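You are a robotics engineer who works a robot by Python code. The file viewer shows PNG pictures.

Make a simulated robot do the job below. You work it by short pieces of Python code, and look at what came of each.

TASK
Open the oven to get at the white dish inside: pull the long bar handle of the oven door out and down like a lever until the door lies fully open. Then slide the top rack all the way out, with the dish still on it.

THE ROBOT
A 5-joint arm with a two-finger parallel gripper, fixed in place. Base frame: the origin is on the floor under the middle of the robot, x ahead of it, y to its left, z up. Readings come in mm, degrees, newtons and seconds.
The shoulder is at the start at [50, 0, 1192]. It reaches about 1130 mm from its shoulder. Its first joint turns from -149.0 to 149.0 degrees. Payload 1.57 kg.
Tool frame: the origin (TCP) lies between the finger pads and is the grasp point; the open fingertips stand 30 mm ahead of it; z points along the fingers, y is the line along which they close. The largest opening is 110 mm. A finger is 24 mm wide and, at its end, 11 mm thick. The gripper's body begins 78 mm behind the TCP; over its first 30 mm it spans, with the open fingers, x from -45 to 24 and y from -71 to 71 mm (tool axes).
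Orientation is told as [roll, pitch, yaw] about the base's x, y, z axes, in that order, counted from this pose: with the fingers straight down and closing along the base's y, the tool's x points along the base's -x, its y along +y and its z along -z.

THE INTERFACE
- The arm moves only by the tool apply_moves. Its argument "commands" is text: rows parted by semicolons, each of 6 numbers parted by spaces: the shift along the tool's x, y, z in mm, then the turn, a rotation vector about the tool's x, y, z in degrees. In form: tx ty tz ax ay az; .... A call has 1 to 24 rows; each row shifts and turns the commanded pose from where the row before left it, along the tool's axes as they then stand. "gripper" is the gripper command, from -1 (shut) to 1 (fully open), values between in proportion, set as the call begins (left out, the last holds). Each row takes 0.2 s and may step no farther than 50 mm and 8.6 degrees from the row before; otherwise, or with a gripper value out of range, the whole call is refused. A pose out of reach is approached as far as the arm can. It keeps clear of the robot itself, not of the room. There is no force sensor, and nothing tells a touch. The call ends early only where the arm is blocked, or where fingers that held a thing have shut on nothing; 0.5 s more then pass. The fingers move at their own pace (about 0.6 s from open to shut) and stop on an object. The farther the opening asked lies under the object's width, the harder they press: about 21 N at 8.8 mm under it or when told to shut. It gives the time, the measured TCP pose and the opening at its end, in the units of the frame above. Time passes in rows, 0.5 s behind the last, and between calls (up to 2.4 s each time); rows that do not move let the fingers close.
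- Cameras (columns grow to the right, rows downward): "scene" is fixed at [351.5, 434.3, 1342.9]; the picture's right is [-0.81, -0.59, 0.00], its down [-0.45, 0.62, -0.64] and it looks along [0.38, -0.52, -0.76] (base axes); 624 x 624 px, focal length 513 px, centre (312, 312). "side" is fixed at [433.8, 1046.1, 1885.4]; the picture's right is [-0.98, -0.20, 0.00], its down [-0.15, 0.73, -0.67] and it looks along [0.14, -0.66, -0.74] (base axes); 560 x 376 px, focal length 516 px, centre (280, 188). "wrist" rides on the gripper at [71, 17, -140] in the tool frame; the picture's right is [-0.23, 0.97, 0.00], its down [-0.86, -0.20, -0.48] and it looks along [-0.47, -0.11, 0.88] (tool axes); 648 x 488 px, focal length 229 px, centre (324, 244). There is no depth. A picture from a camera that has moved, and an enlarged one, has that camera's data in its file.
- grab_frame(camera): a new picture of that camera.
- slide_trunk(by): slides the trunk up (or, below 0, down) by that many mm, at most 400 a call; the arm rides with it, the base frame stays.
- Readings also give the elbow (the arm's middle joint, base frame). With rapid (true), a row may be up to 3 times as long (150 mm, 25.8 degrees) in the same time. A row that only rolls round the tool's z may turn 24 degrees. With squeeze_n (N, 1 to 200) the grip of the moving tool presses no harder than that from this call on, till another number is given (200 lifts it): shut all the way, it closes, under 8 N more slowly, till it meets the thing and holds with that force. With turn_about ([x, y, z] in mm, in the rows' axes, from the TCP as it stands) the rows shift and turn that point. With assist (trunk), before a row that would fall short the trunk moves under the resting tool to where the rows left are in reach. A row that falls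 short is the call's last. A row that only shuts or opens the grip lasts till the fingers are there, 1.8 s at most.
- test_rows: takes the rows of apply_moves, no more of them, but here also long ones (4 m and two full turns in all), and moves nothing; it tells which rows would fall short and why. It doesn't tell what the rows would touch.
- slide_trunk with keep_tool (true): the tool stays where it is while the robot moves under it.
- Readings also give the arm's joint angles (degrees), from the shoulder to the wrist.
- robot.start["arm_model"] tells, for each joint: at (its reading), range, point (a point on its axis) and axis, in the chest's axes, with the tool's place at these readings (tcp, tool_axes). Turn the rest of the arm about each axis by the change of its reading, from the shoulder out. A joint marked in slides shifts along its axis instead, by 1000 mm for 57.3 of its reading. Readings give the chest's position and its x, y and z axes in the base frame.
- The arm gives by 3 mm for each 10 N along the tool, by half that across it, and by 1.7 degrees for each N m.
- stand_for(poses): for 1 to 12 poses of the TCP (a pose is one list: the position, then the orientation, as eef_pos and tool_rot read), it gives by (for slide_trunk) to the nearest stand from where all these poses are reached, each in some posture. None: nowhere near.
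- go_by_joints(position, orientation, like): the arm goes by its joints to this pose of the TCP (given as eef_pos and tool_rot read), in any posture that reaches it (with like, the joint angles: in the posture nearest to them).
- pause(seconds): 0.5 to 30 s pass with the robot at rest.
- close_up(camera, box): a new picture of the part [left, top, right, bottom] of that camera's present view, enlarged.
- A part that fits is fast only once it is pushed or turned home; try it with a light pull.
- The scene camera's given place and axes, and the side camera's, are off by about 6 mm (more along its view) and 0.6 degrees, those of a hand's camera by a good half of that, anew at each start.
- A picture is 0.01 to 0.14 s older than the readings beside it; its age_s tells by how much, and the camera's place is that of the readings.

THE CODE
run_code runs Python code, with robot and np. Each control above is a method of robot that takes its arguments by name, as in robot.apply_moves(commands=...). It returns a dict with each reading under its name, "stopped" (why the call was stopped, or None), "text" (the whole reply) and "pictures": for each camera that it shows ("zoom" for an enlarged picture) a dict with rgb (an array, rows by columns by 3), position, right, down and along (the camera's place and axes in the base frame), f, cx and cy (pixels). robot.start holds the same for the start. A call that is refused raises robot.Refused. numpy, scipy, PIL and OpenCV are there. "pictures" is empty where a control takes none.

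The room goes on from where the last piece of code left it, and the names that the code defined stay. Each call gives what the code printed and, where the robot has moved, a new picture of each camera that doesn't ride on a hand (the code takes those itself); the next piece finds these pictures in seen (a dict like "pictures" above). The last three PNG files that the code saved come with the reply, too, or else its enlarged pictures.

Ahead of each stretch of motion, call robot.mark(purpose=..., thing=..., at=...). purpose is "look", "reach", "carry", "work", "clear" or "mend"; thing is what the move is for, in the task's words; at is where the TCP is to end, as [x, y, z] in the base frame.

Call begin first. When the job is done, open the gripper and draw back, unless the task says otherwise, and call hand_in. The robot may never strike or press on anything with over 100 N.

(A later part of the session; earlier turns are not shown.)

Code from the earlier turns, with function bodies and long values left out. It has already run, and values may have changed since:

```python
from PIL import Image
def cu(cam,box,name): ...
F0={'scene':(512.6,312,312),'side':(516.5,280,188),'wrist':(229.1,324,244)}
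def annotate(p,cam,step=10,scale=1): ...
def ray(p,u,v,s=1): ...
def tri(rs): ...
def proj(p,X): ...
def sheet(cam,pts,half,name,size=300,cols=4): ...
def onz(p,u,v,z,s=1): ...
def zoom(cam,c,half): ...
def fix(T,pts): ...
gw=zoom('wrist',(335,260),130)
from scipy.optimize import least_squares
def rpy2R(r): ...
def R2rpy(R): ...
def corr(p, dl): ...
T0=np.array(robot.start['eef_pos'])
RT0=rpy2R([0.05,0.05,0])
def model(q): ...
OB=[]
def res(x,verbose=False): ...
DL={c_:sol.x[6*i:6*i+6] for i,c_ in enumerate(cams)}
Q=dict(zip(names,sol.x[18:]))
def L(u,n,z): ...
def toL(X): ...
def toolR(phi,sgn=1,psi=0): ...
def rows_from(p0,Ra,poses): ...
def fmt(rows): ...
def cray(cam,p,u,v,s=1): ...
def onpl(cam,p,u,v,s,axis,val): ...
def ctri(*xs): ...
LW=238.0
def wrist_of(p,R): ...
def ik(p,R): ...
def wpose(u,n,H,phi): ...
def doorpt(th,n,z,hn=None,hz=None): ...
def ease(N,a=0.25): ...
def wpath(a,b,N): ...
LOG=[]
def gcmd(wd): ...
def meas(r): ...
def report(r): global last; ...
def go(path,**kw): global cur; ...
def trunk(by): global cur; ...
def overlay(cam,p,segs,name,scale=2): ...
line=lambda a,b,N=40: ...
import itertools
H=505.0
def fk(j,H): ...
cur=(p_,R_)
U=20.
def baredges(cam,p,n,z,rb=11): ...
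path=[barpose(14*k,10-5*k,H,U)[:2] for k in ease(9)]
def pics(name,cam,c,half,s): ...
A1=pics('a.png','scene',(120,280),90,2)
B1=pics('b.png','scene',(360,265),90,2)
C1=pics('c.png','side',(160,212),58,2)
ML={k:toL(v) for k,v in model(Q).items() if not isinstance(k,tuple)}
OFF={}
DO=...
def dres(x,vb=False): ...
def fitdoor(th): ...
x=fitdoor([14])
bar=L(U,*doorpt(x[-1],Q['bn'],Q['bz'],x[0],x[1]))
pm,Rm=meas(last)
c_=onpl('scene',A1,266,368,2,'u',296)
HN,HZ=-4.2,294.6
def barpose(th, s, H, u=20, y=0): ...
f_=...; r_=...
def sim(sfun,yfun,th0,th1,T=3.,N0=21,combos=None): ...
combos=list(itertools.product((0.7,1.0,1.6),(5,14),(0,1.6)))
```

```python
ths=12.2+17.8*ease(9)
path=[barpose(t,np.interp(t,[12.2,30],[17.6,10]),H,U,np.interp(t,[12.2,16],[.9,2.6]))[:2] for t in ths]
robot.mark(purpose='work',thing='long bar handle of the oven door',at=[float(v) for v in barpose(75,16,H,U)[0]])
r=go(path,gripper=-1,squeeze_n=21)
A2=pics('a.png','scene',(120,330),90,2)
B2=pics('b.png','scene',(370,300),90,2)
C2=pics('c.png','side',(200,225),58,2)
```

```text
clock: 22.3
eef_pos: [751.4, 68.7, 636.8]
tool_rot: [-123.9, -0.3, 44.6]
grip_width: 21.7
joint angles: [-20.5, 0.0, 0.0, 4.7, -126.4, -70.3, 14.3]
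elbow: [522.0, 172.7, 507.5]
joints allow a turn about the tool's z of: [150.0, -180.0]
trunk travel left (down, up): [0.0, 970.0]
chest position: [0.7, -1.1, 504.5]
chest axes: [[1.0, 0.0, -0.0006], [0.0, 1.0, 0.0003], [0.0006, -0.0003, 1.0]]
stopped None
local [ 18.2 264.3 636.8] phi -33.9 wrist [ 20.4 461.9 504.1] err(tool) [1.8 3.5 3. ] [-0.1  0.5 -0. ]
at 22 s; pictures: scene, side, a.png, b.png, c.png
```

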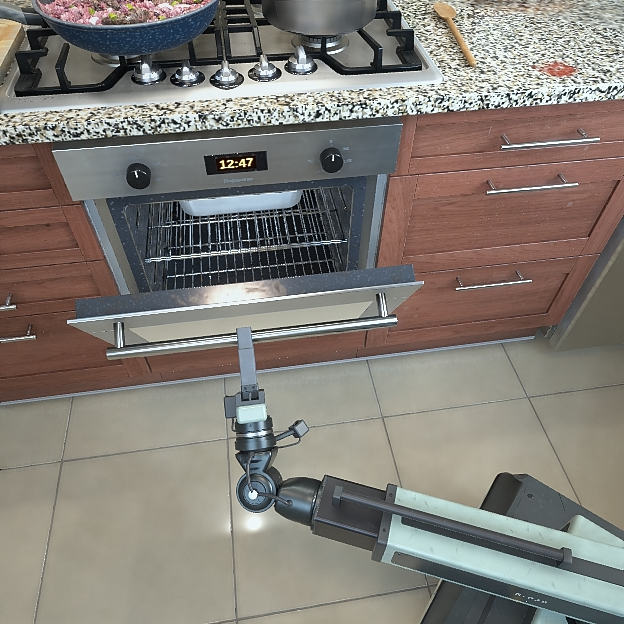

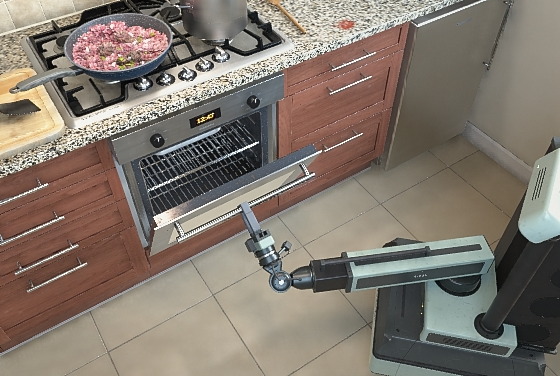

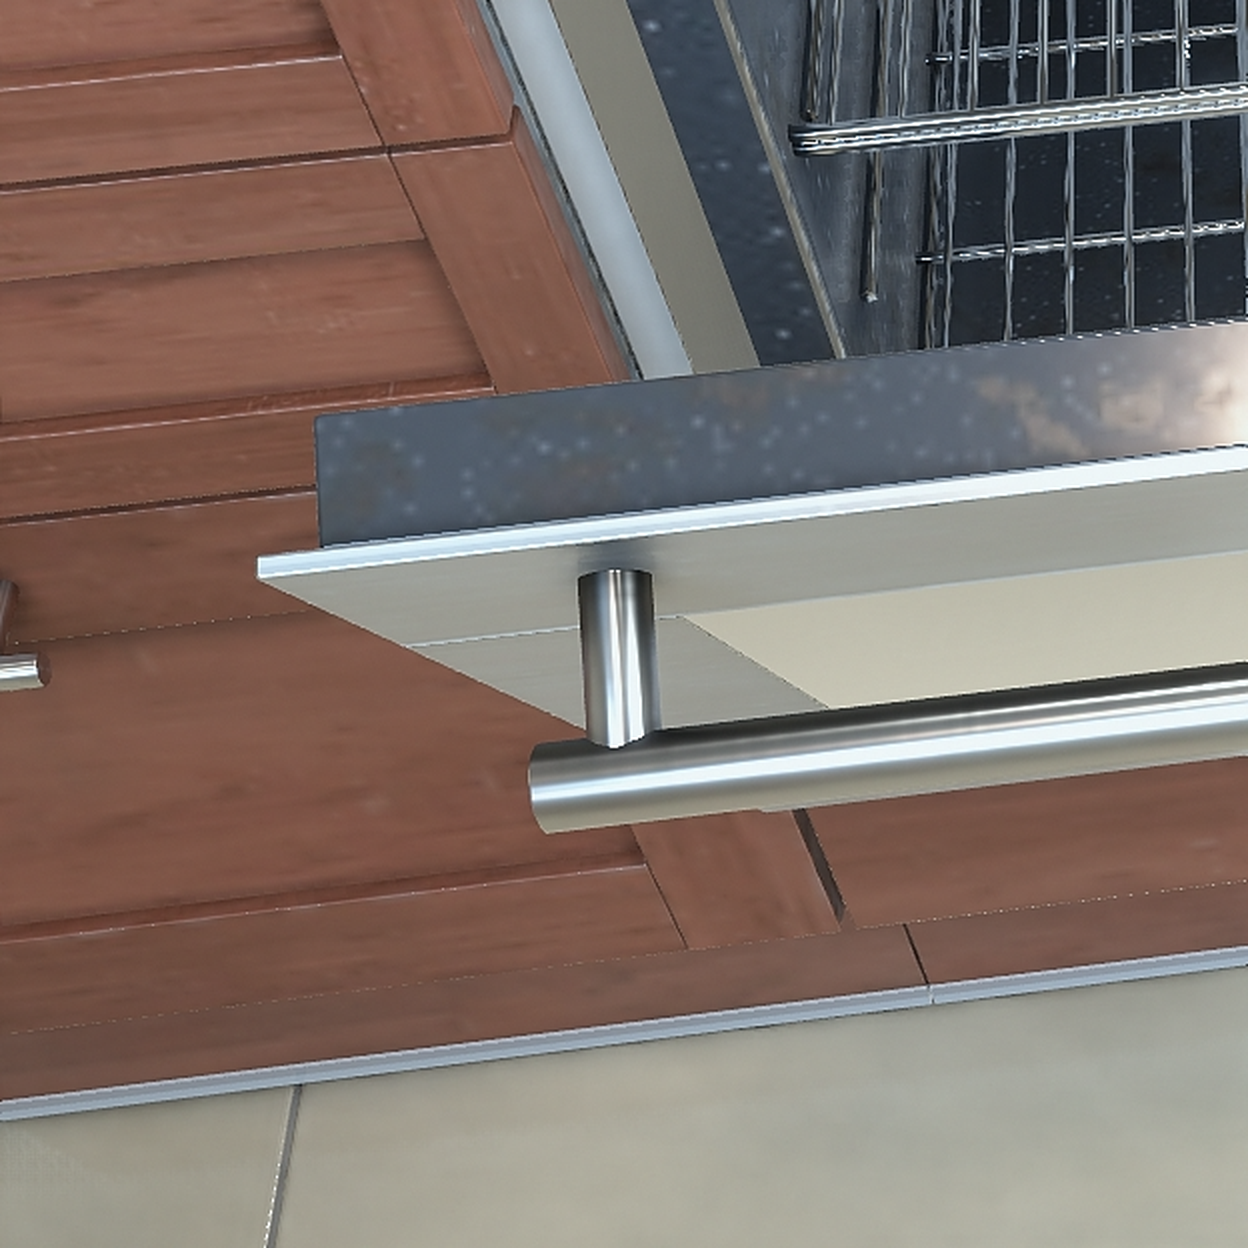

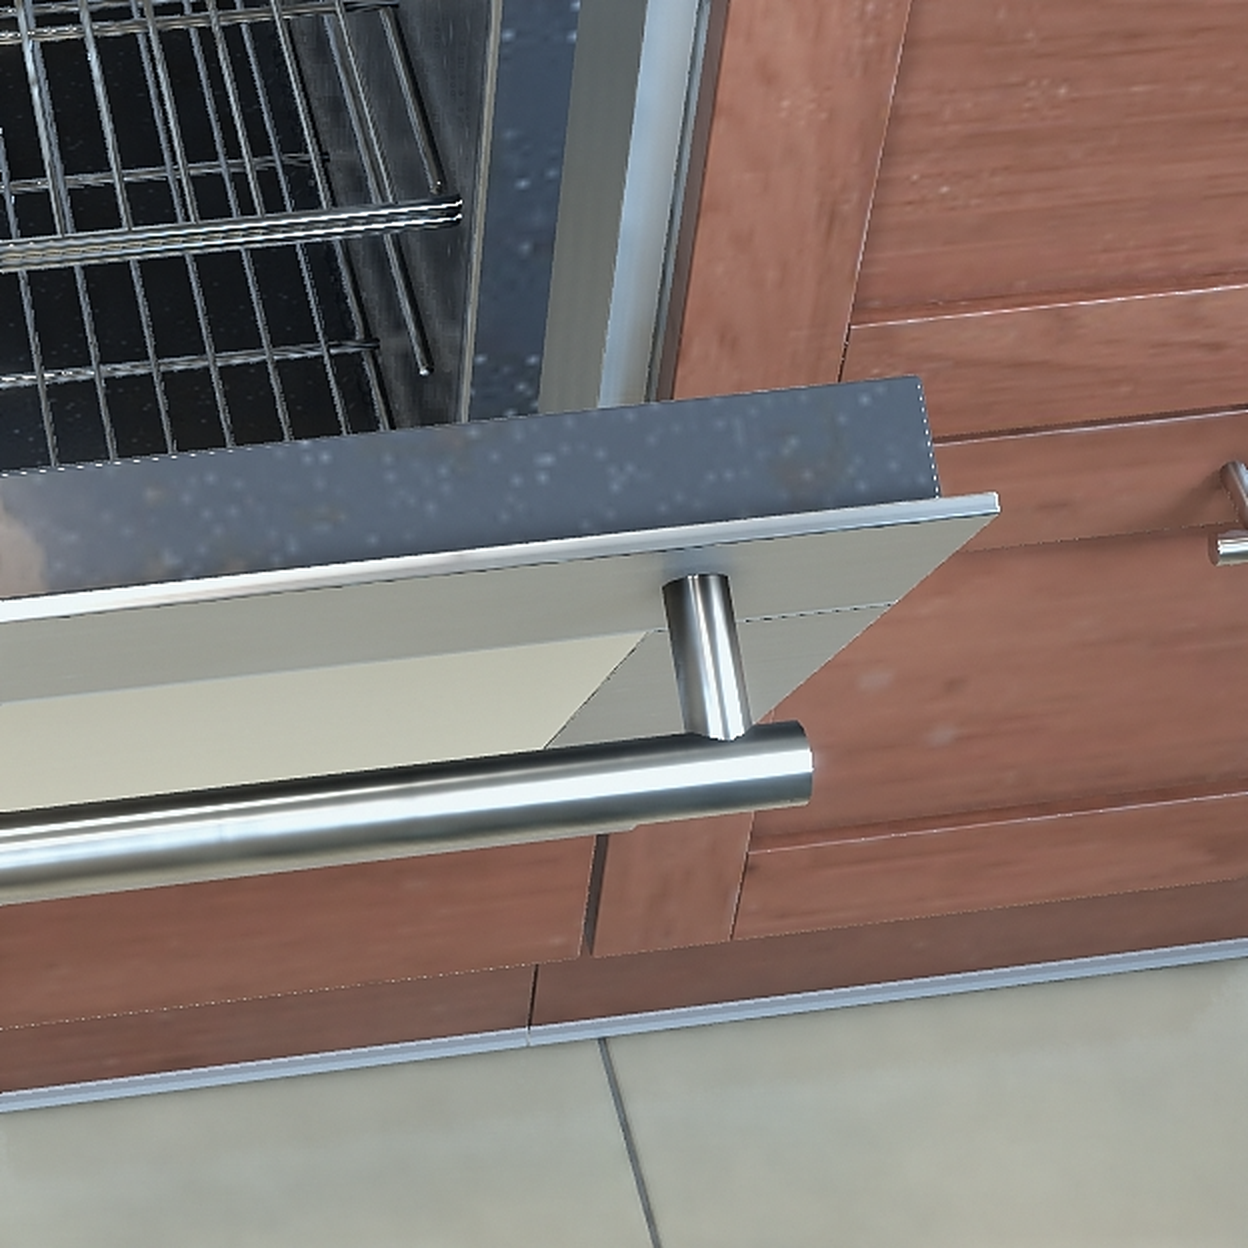

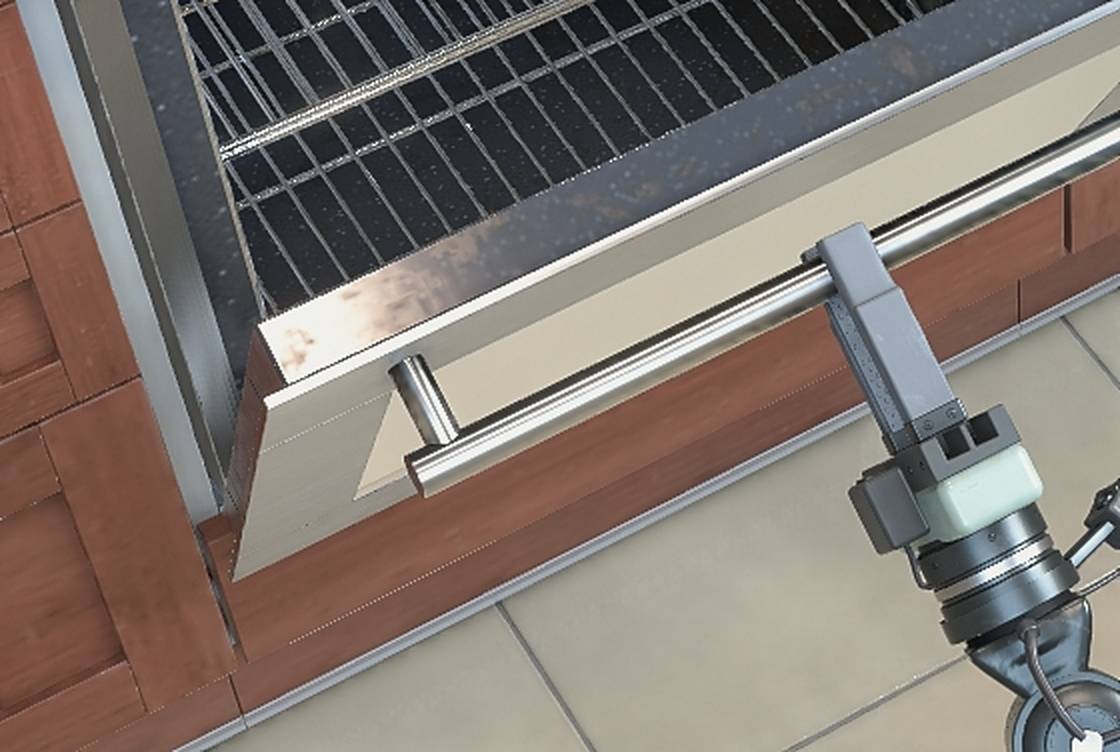

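```python
DO.append([('scene',A2,{'doorTL':(258,578),'bandL':(406,646),'barL':(540,790),'doorBL':(762,812)}),
 ('scene',B2,{'doorTR':(1000,511),'bandR':(892,603),'barR':(805,761),'doorBR':(633,829)}),
 ('side',C2,{'doorTL':(268,408),'bandL':(259,452),'barL':(415,477),'winBL':(355,500),'doorBL':(232,583)})])
x=fitdoor([12.2,30])
def barinfo(x):
    bar=L(U,*doorpt(x[-1],Q['bn'],Q['bz'],x[0],x[1]));pm,Rm=meas(last)
    print('bar',toL(bar),'in tool',Rm.T@(bar-pm),'in cmd',cur[1].T@(bar-cur[0]))
    print('cmd joints',ik(*cur),'meas',last['joint angles']);f_=fk(last['joint angles'],H);print('fk err',cur[1].T@(f_[0]-cur[0]))
barinfo(x)
c_,r_=ctri(('scene',A2,314,417,2),('side',C2,257,324,2));print('inner corner',c_[0],doorpt(-x[-1],c_[1],c_[2],x[0],x[1]),r_)
print('bar at 90',doorpt(90,Q['bn'],Q['bz'],x[0],x[1]))
G2=pics('a.png','scene',(245,345),52,2)
pm,Rm=meas(last)
overlay('scene',G2,[[pm+Rm@np.array([a_,b_,30])] for a_ in(-11.5,11.5) for b_ in (-11,-21)]+baredges('scene',G2,*doorpt(x[-1],Q['bn'],Q['bz'],x[0],x[1])),'a.png')
K2=pics('b.png','scene',(240,235),125,2)
```

```text
0 barL scene [-0.4  0.2]
0 barR scene [ 0.4 -0.6]
1 barL scene [-0.7 -0.1]
1 barR scene [ 0.7 -0.9]
[-3.71, 294.14, 12.2, 29.17] [0.8 0.6 0.  0. ] 18.919461745631914
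bar [ 20.  254.2 645.4] in tool [-2.  -1.5 13.2] in cmd [ 0.   2.  16.2]
cmd joints [ -20.8    4.5 -126.5  -70.1   14.1  505. ] meas [-20.5, 0.0, 0.0, 4.7, -126.4, -70.3, 14.3]
fk err [0.6 2.3 3.2]
inner corner 283.4431371838319 [-37.8 761.2] [0.0, 0.0]
bar at 90 [428.7 240.1]
at 22 s; pictures: a.png, b.png
```

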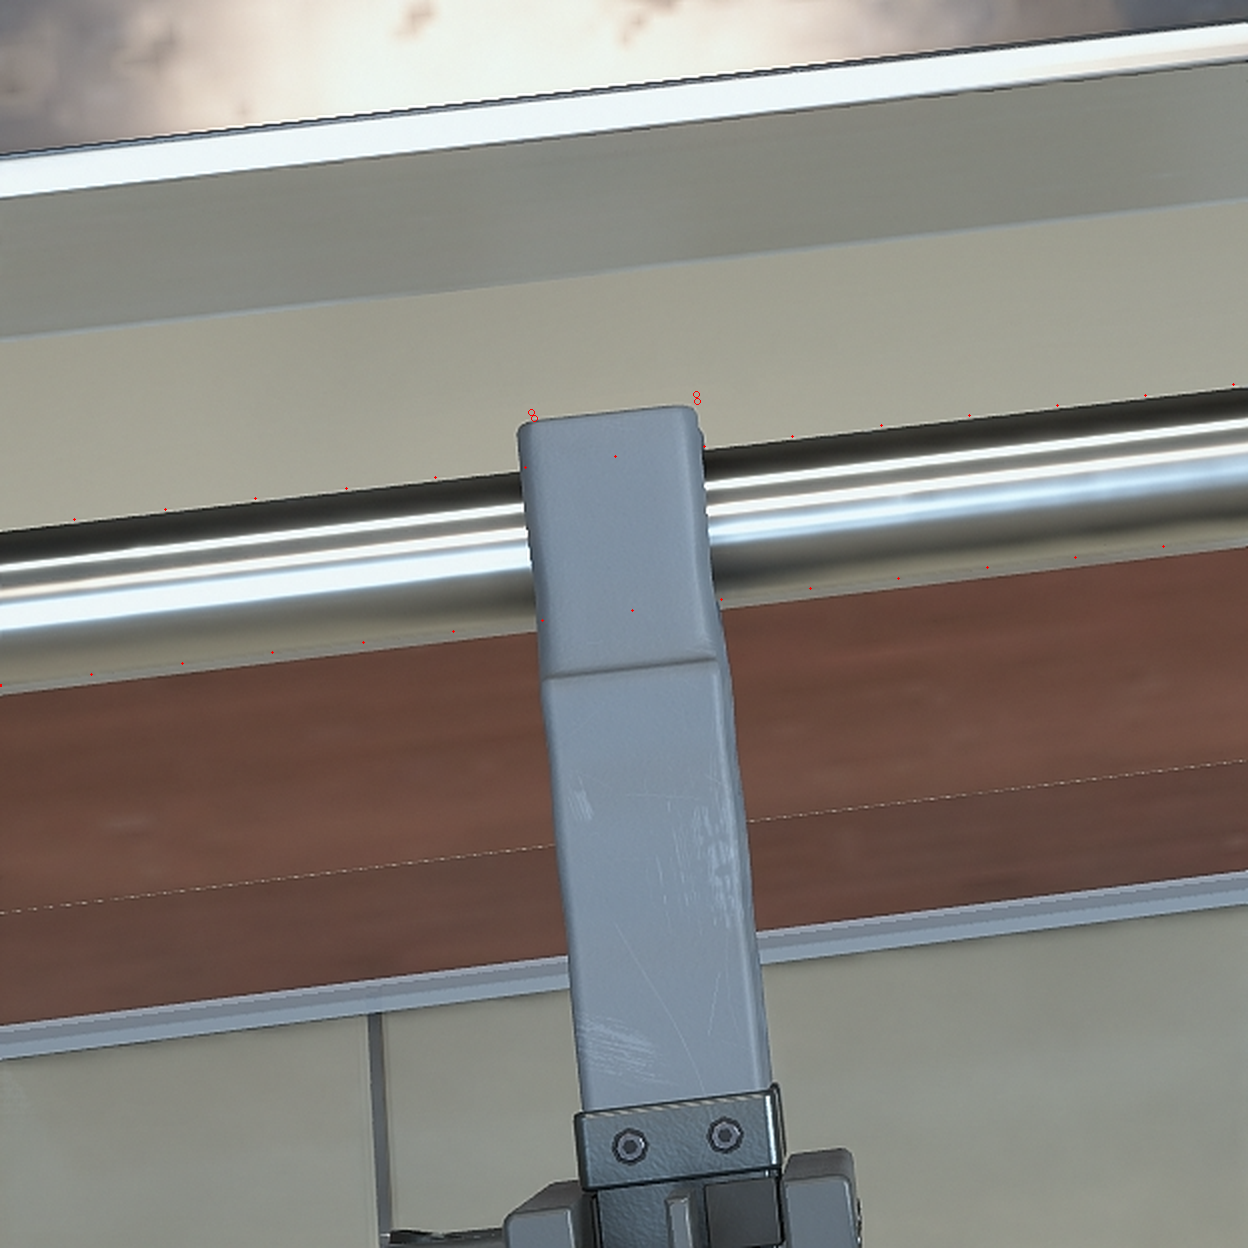

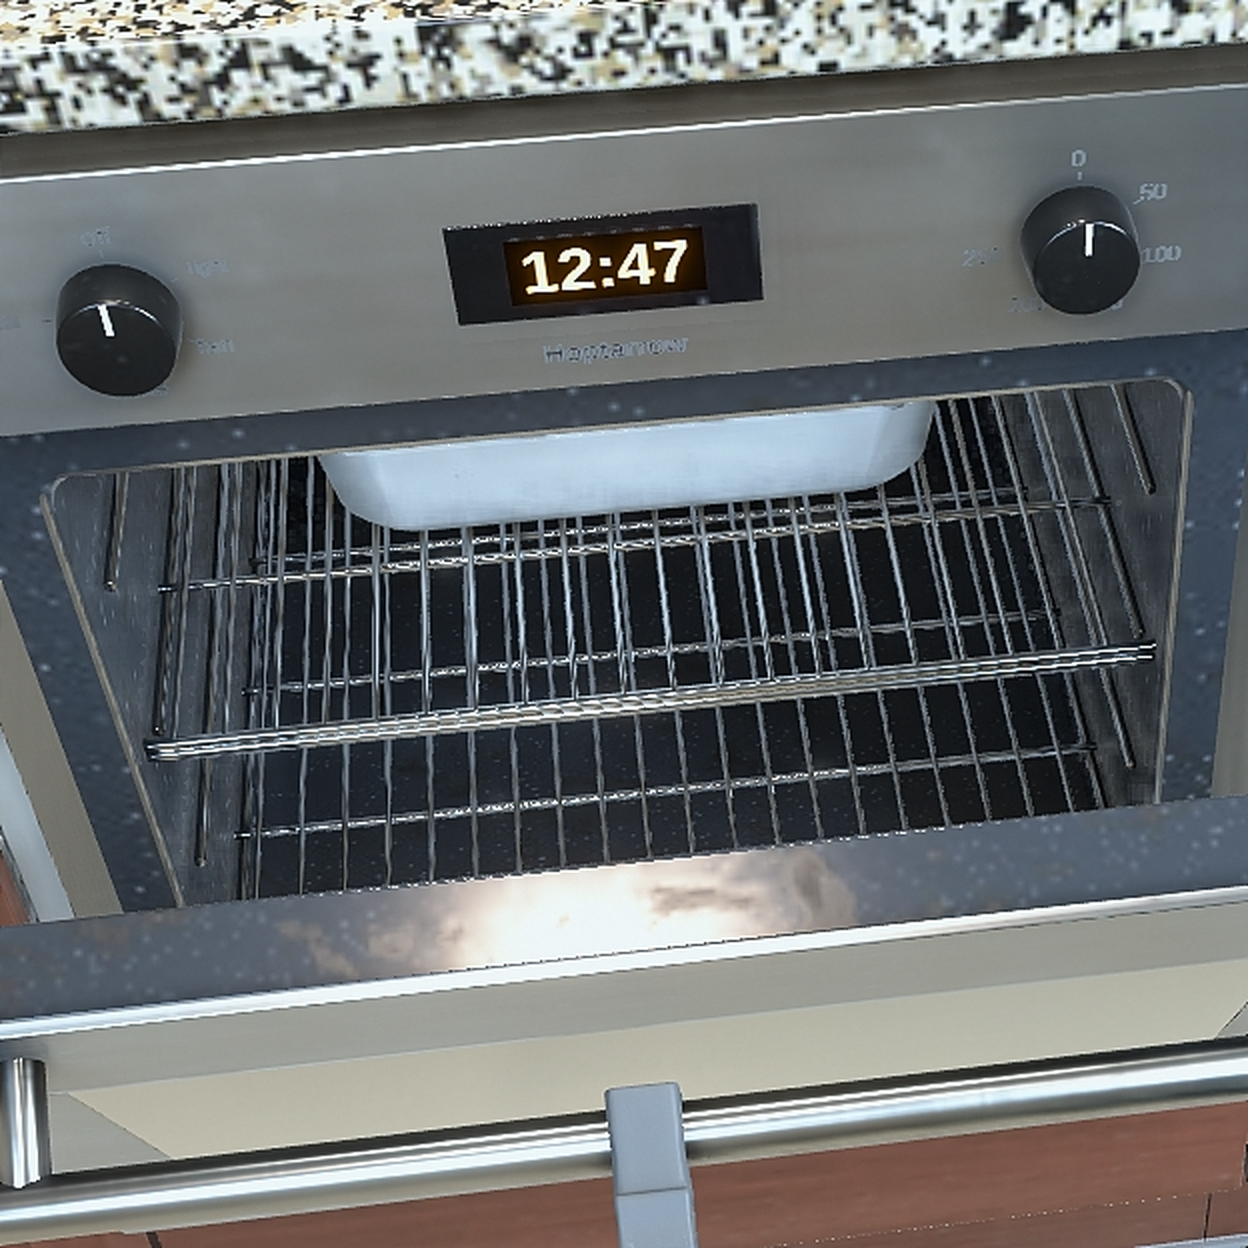

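```python
HN,HZ=x[0],x[1]
combos=list(itertools.product((0.6,1.0,1.6),(2,12),(1.5,)))
sf=lambda t:np.interp(t,[29.17,37,50,60,75],[16.2,15,17,17,17]);yf=lambda t:np.interp(t,[29.17,37,46,60],[2,2,-1.5,-2])
sim(sf,yf,29.17,74.5,T=4,combos=combos)
for t in (60,70,73,74,74.5,75,76):
    p,R,phi=barpose(t,17,H,U,-2);e_=R.T@(L(U,*doorpt(t,0,766))-p);ic=R.T@(L(U,*doorpt(t,-37.8,761.2))-p);print(t,round(phi,1),e_,ic,ik(p,R))
# finger thickness from the first wrist close-up
o,dd=cray('wrist',gw,1045,265,2)
for uv in ((885,224),(935,215),(1000,262),(1045,265),(1160,350),(1280,440)):
    o,dd=cray('wrist',gw,*uv,2);o=RT0.T@(o-T0);dd=RT0.T@dd;print(o+dd*(11-o[0])/dd[0])
```

```text
(0.6, 2, 1.5) Fmax 21 at 37 s [15.2 12.8 14.7 18.  17.7 17.5 17.5] th 74.5 open 20
(0.6, 12, 1.5) Fmax 31 at 51 s [15.2 18.5 21.6 24.5 21.2 19.1 18.3] th 74.3 open 20
(1.0, 2, 1.5) Fmax 21 at 37 s [15.2 13.  10.7 14.2 17.4 17.9 17.8] th 74.5 open 20
(1.0, 12, 1.5) Fmax 34 at 56 s [15.2 17.6 20.9 23.9 24.6 20.9 19.3] th 74.3 open 20
(1.6, 2, 1.5) Fmax 25 at 49 s [15.2 13.5 10.4  9.6 13.2 16.6 18.2] th 74.5 open 20
(1.6, 12, 1.5) Fmax 33 at 62 s [15.2 14.8 18.5 21.7 24.6 23.6 20.7] th 74.3 open 20
60 9.8 [ -0.  -62.8  -2.6] [ -0.  -96.6  15. ] [-38.5   1.7 -80.1 -83.5  -1.1 505. ]
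70 26.9 [  0.  -47.2 -28.2] [  0.  -85.3 -28. ] [-38.5   1.7 -62.9 -84.1  -3.  505. ]
73 32.7 [  0.  -39.8 -34.5] [  0.  -77.5 -40.1] [-37.7   1.8 -57.1 -83.8  -4.  505. ]
74 34.7 [ -0.  -37.  -36.5] [ -0.  -74.3 -44. ] [-37.3   1.8 -55.  -83.6  -4.5 505. ]
74.5 35.7 [  0.  -35.6 -37.4] [  0.  -72.7 -45.9] [-37.1   1.8 -54.  -83.5  -4.7 505. ]
75 36.8 [  0.  -34.1 -38.3] [ -0.  -71.  -47.8] [-36.8   1.8 -52.9 -83.4  -4.9 505. ]
76 38.9 [ -0.  -31.  -39.9] [ -0.  -67.3 -51.5] [-36.3   1.9 -50.8 -83.2  -5.5 505. ]
[11.  55.6 30.8]
[11.  64.9 29.5]
[11.  65.8 -0.4]
[11.  70.7 -5.5]
[ 11.   70.4 -38.8]
[ 11.   70.1 -61.4]
at 22 s; pictures: none, as the robot has not moved
```

```python
sf=lambda t:np.interp(t,[30,37,50,60,75],[12,13,16,17,17]);yf=lambda t:np.interp(t,[30,31,37,46,60],[2.2,3,3,-1.5,-2])
ths=30+44.5*ease(20,0.18)
path=[barpose(t,sf(t),H,U,yf(t))[:2] for t in ths]
rows=rows_from(*cur,path);print(rows[:3],np.linalg.norm(rows[:,:3],axis=1).max(),np.linalg.norm(rows[:,3:],axis=1).max())
t_=robot.test_rows(commands=fmt(rows))['text'];print(t_)
if t_.startswith('every'):
    robot.mark(purpose='work',thing='long bar handle of the oven door',at=[float(v) for v in path[-1][0]])
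    r=go(path)
    A3=pics('a.png','scene',(170,510),90,2)
    B3=pics('b.png','scene',(370,490),90,2)
    C3=pics('c.png','side',(265,300),62,2)
```

```text
[[  0.   -0.4  -7.9  -1.2   0.   -0. ]
 [ -0.    0.5 -11.2  -1.8  -0.   -0. ]
 [  0.    2.1 -16.5  -2.8   0.    0. ]] 20.120264886051284 4.65940201511098
every row is in reach
clock: 26.7
eef_pos: [625.6, 195.7, 366.2]
tool_rot: [-54.5, 0.0, 44.9]
grip_width: 21.9
joint angles: [-37.3, 0.0, 0.0, 1.8, -54.4, -83.7, -4.5]
elbow: [407.9, 270.7, 502.0]
joints allow a turn about the tool's z of: [170.0, -160.0]
trunk travel left (down, up): [0.0, 970.0]
chest position: [0.6, -1.0, 504.5]
chest axes: [[1.0, 0.0, -0.0001], [0.0, 1.0, -0.0001], [0.0001, 0.0001, 1.0]]
stopped None
local [ 19.2 443.1 366.2] phi 35.5 wrist [ 19.7 636.9 504.4] err(tool) [ 0.8  0.2 -0.7] [0.2 0.1 0.1]
at 27 s; pictures: scene, side, a.png, b.png, c.png
```

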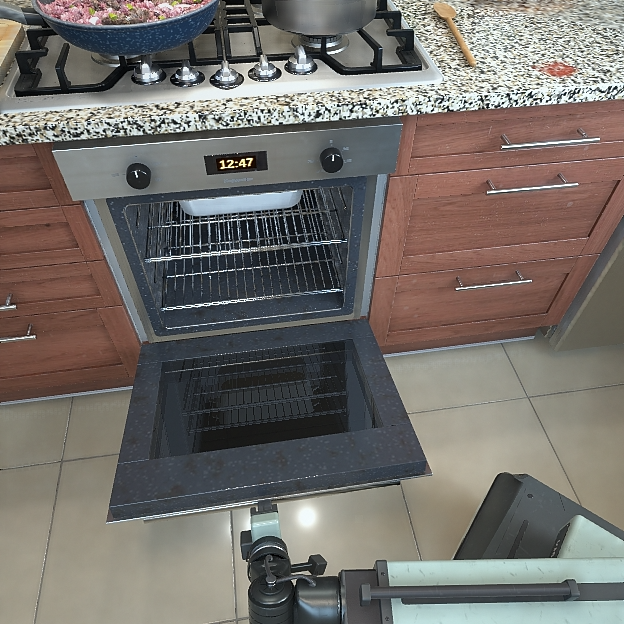

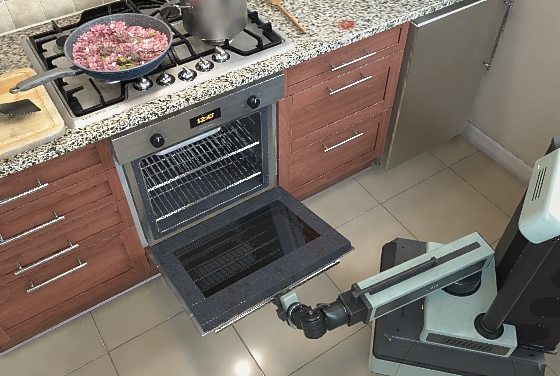

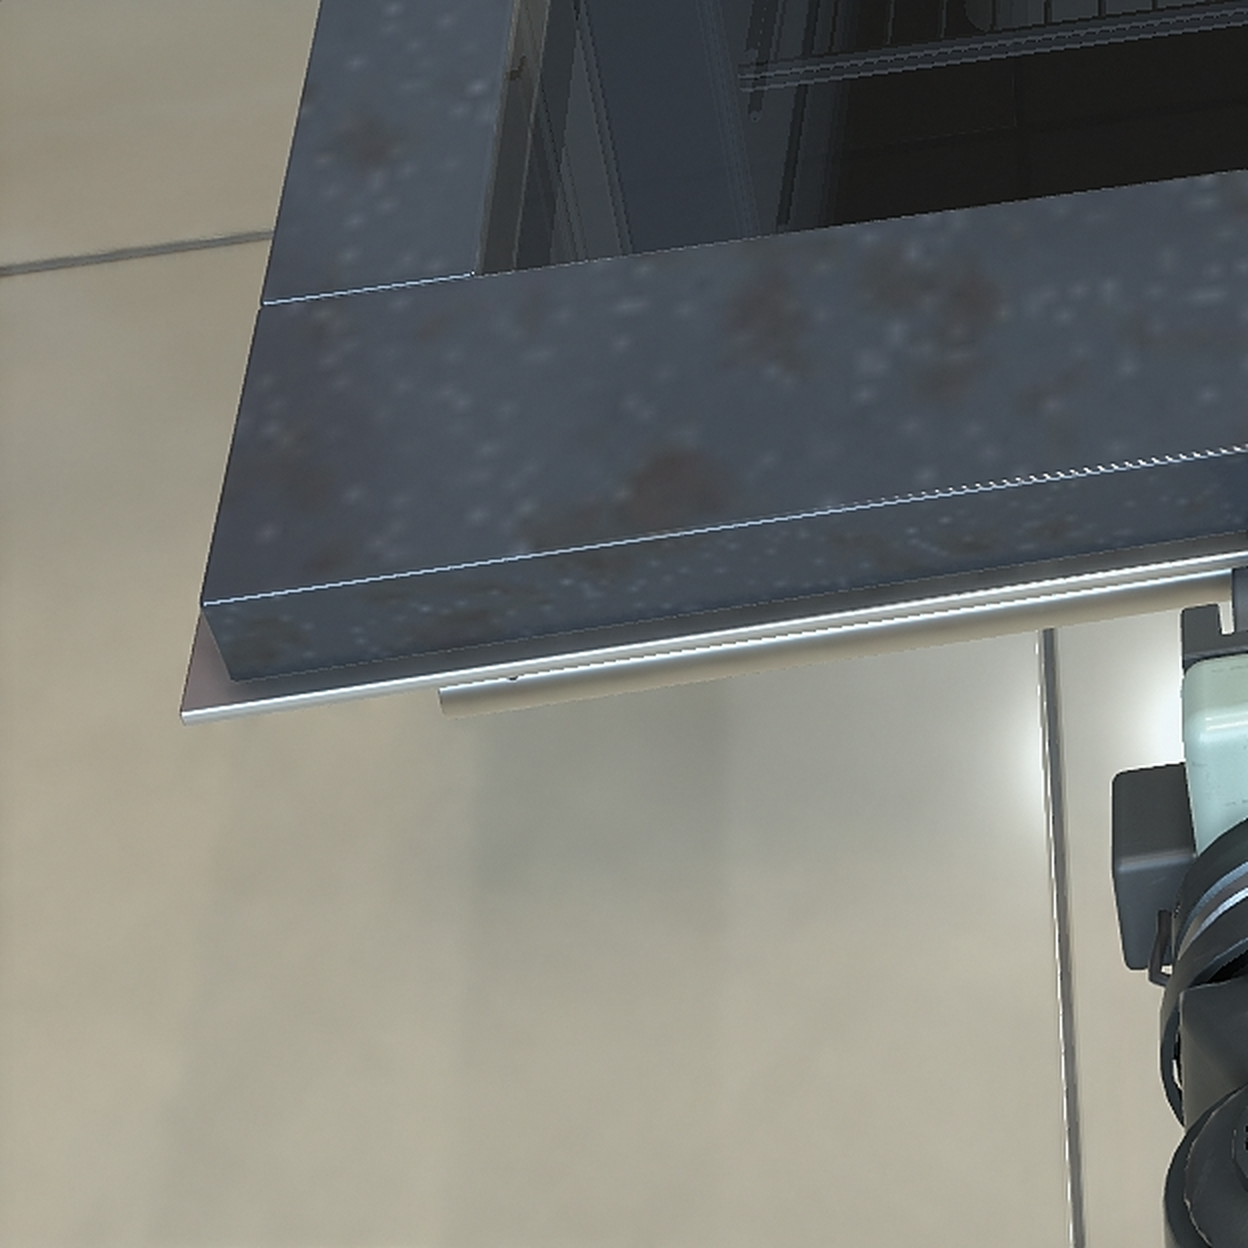

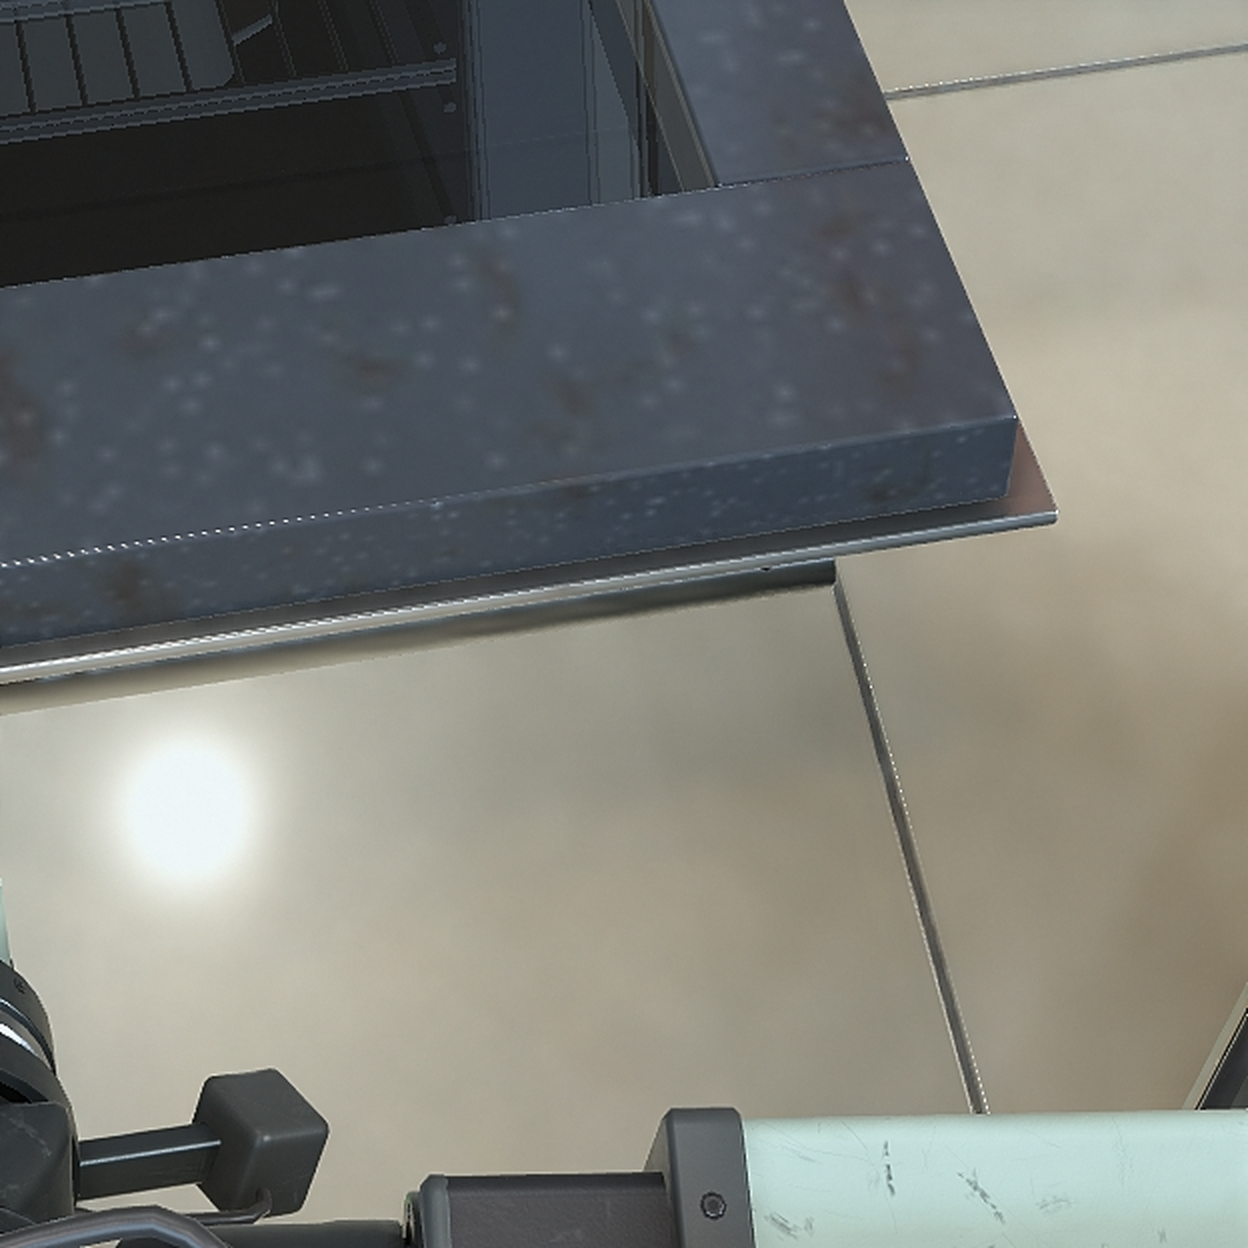

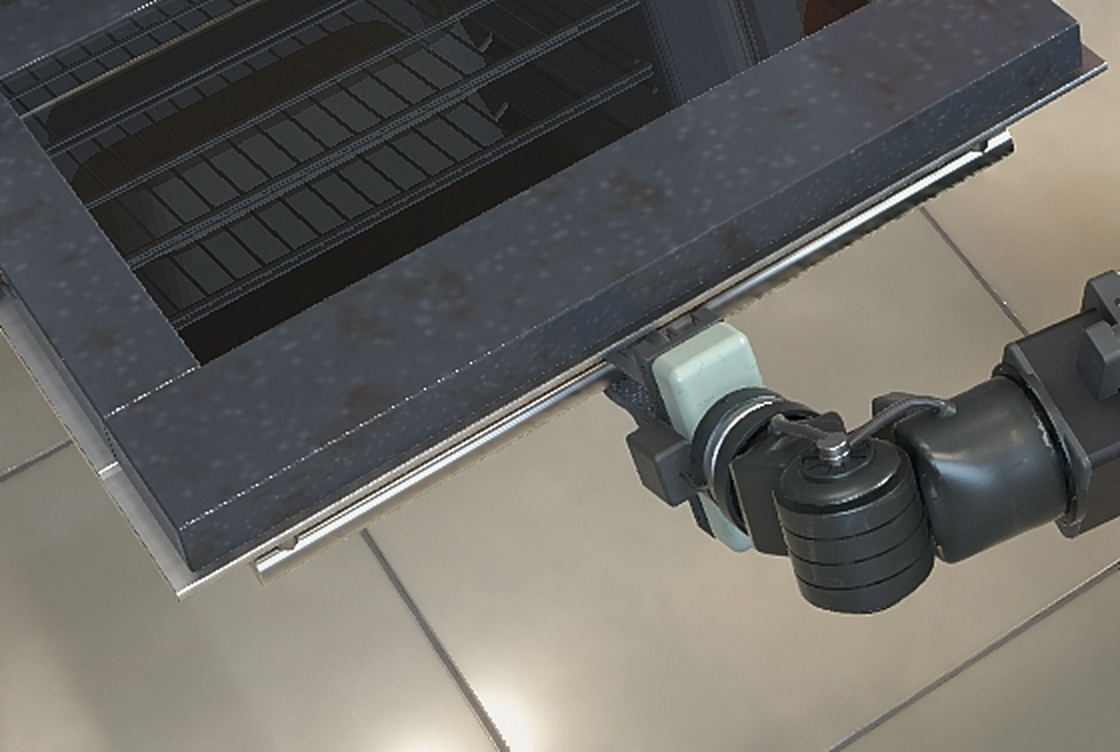

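```python
ML['inL']=np.array([283.4,-37.8,761.2]);ML['inR']=np.array([-283.4,-37.8,761.2])
DO.append([('scene',A3,{'doorTL':(183,725),'inL':(202,605)}),
 ('scene',B3,{'doorTR':(1056,521),'inR':(1017,417)}),
 ('side',C3,{'doorTL':(179,600),'barL':(259,572),'inL':(179,529),'inR':(1080,24),'doorTR':(1105,68)})])
x=fitdoor([12.2,29.2,74.5]);barinfo(x)
print('bar at 90',doorpt(90,Q['bn'],Q['bz'],x[0],x[1]))
c_,r_=ctri(('scene',A3,474,274,2),('side',C3,197,368,2));print('inner window corner',c_[0],doorpt(-x[-1],c_[1],c_[2],x[0],x[1]),r_)
W5=robot.grab_frame(camera='wrist')['pictures']['wrist']
def doorsegs(cam,p,th,hn,hz):
    dl=lambda n,z:line(L(-283,*doorpt(th,n,z,hn,hz)),L(283,*doorpt(th,n,z,hn,hz)),60)
    return baredges(cam,p,*doorpt(th,Q['bn'],Q['bz'],hn,hz))+[dl(0,766),dl(-37.8,761.2)]
overlay('wrist',W5,doorsegs('wrist',W5,x[-1],x[0],x[1]),'a.png')
```

```text
0 barL scene [-0.4  0.2]
0 barR scene [ 0.4 -0.6]
1 barL scene [-0.6 -0.2]
1 barR scene [ 0.6 -0.9]
2 doorTL scene [ 0.2 -0.5]
2 barL side [-0.6 -0.8]
2 doorTR side [ 0.4 -0. ]
[-4.77, 294.47, 12.18, 29.16, 74.49] [0.4 0.4 0.  0.  0.1] 33.6766580078475
bar [ 20.  426.3 357. ] in tool [-0.9 -2.2 19. ] in cmd [ 0.  -2.1 18.3]
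cmd joints [-37.1   1.8 -54.  -83.5  -4.7 505. ] meas [-37.3, 0.0, 0.0, 1.8, -54.4, -83.7, -4.5]
fk err [-0.  -0.3 -1.9]
bar at 90 [427.4 239.4]
inner window corner 228.65842439993946 [-34. 663.] [0.1, 0.1]
at 27 s; pictures: a.png
```

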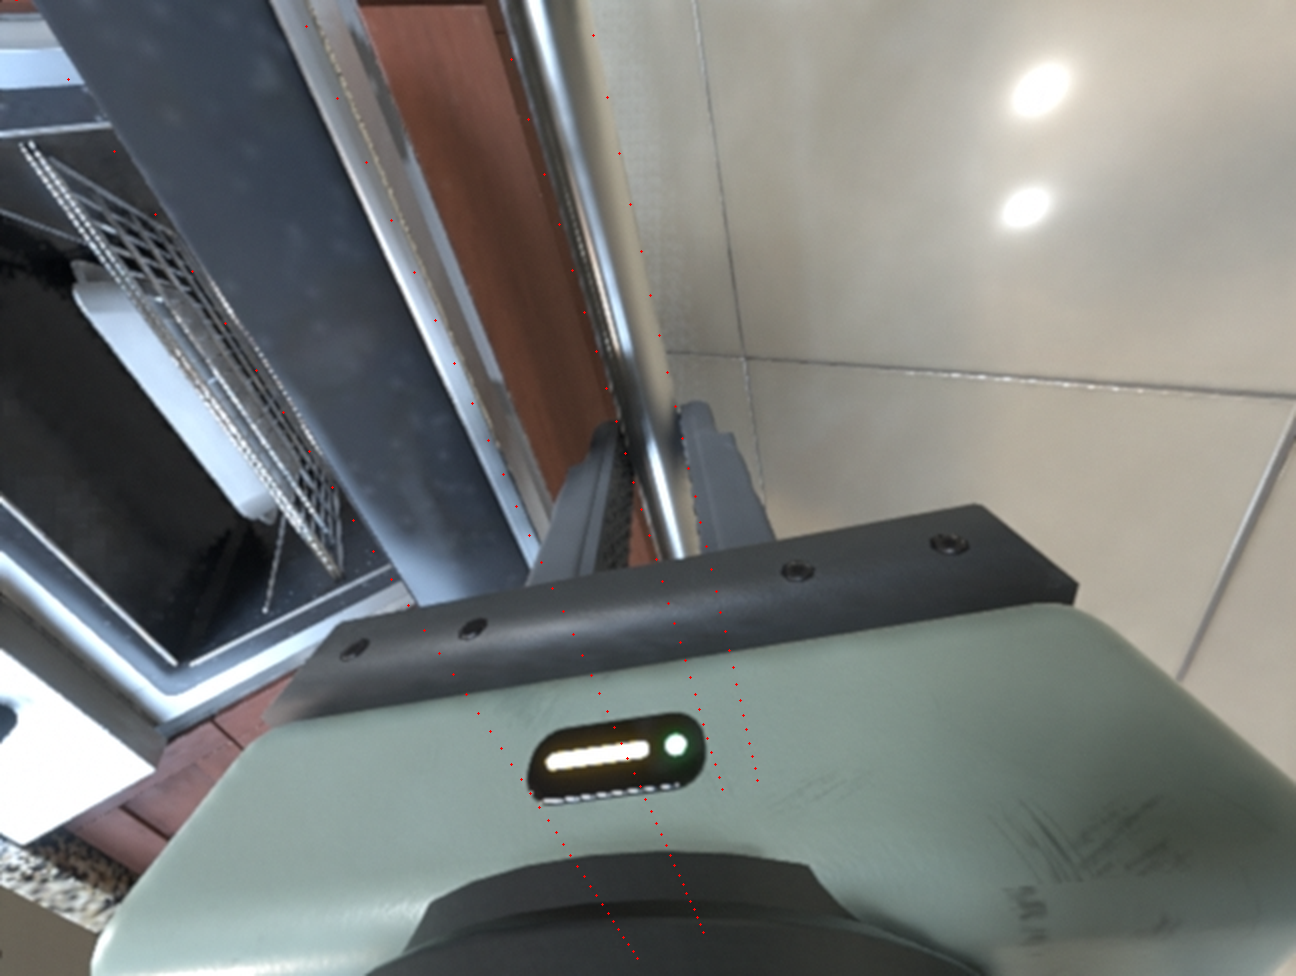

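```python
HN,HZ=x[0],x[1]
robot.mark(purpose='clear',thing='long bar handle of the oven door',at=[float(v) for v in cur[0]])
r=go([cur],gripper=gcmd(29))
W6=robot.grab_frame(camera='wrist')['pictures']['wrist']
overlay('wrist',dict(W5,rgb=W6['rgb']),doorsegs('wrist',W5,x[-1],x[0],x[1]),'a.png')
A4=pics('b.png','scene',(170,510),90,2)
```

```text
clock: 27.4
eef_pos: [625.5, 196.4, 366.0]
tool_rot: [-54.3, 0.0, 45.0]
grip_width: 27.4
joint angles: [-37.2, 0.0, 0.0, 1.7, -54.1, -83.7, -4.5]
elbow: [406.0, 271.3, 504.4]
joints allow a turn about the tool's z of: [170.0, -160.0]
trunk travel left (down, up): [0.0, 970.0]
chest position: [0.6, -0.9, 504.5]
chest axes: [[1.0, 0.0, -0.0003], [0.0, 1.0, -0.0002], [0.0003, 0.0002, 1.0]]
stopped None
local [ 19.6 443.7 366. ] phi 35.7 wrist [ 19.8 636.9 504.9] err(tool) [ 0.4  0.7 -1. ] [0. 0. 0.]
at 27 s; pictures: scene, side, a.png, b.png
```

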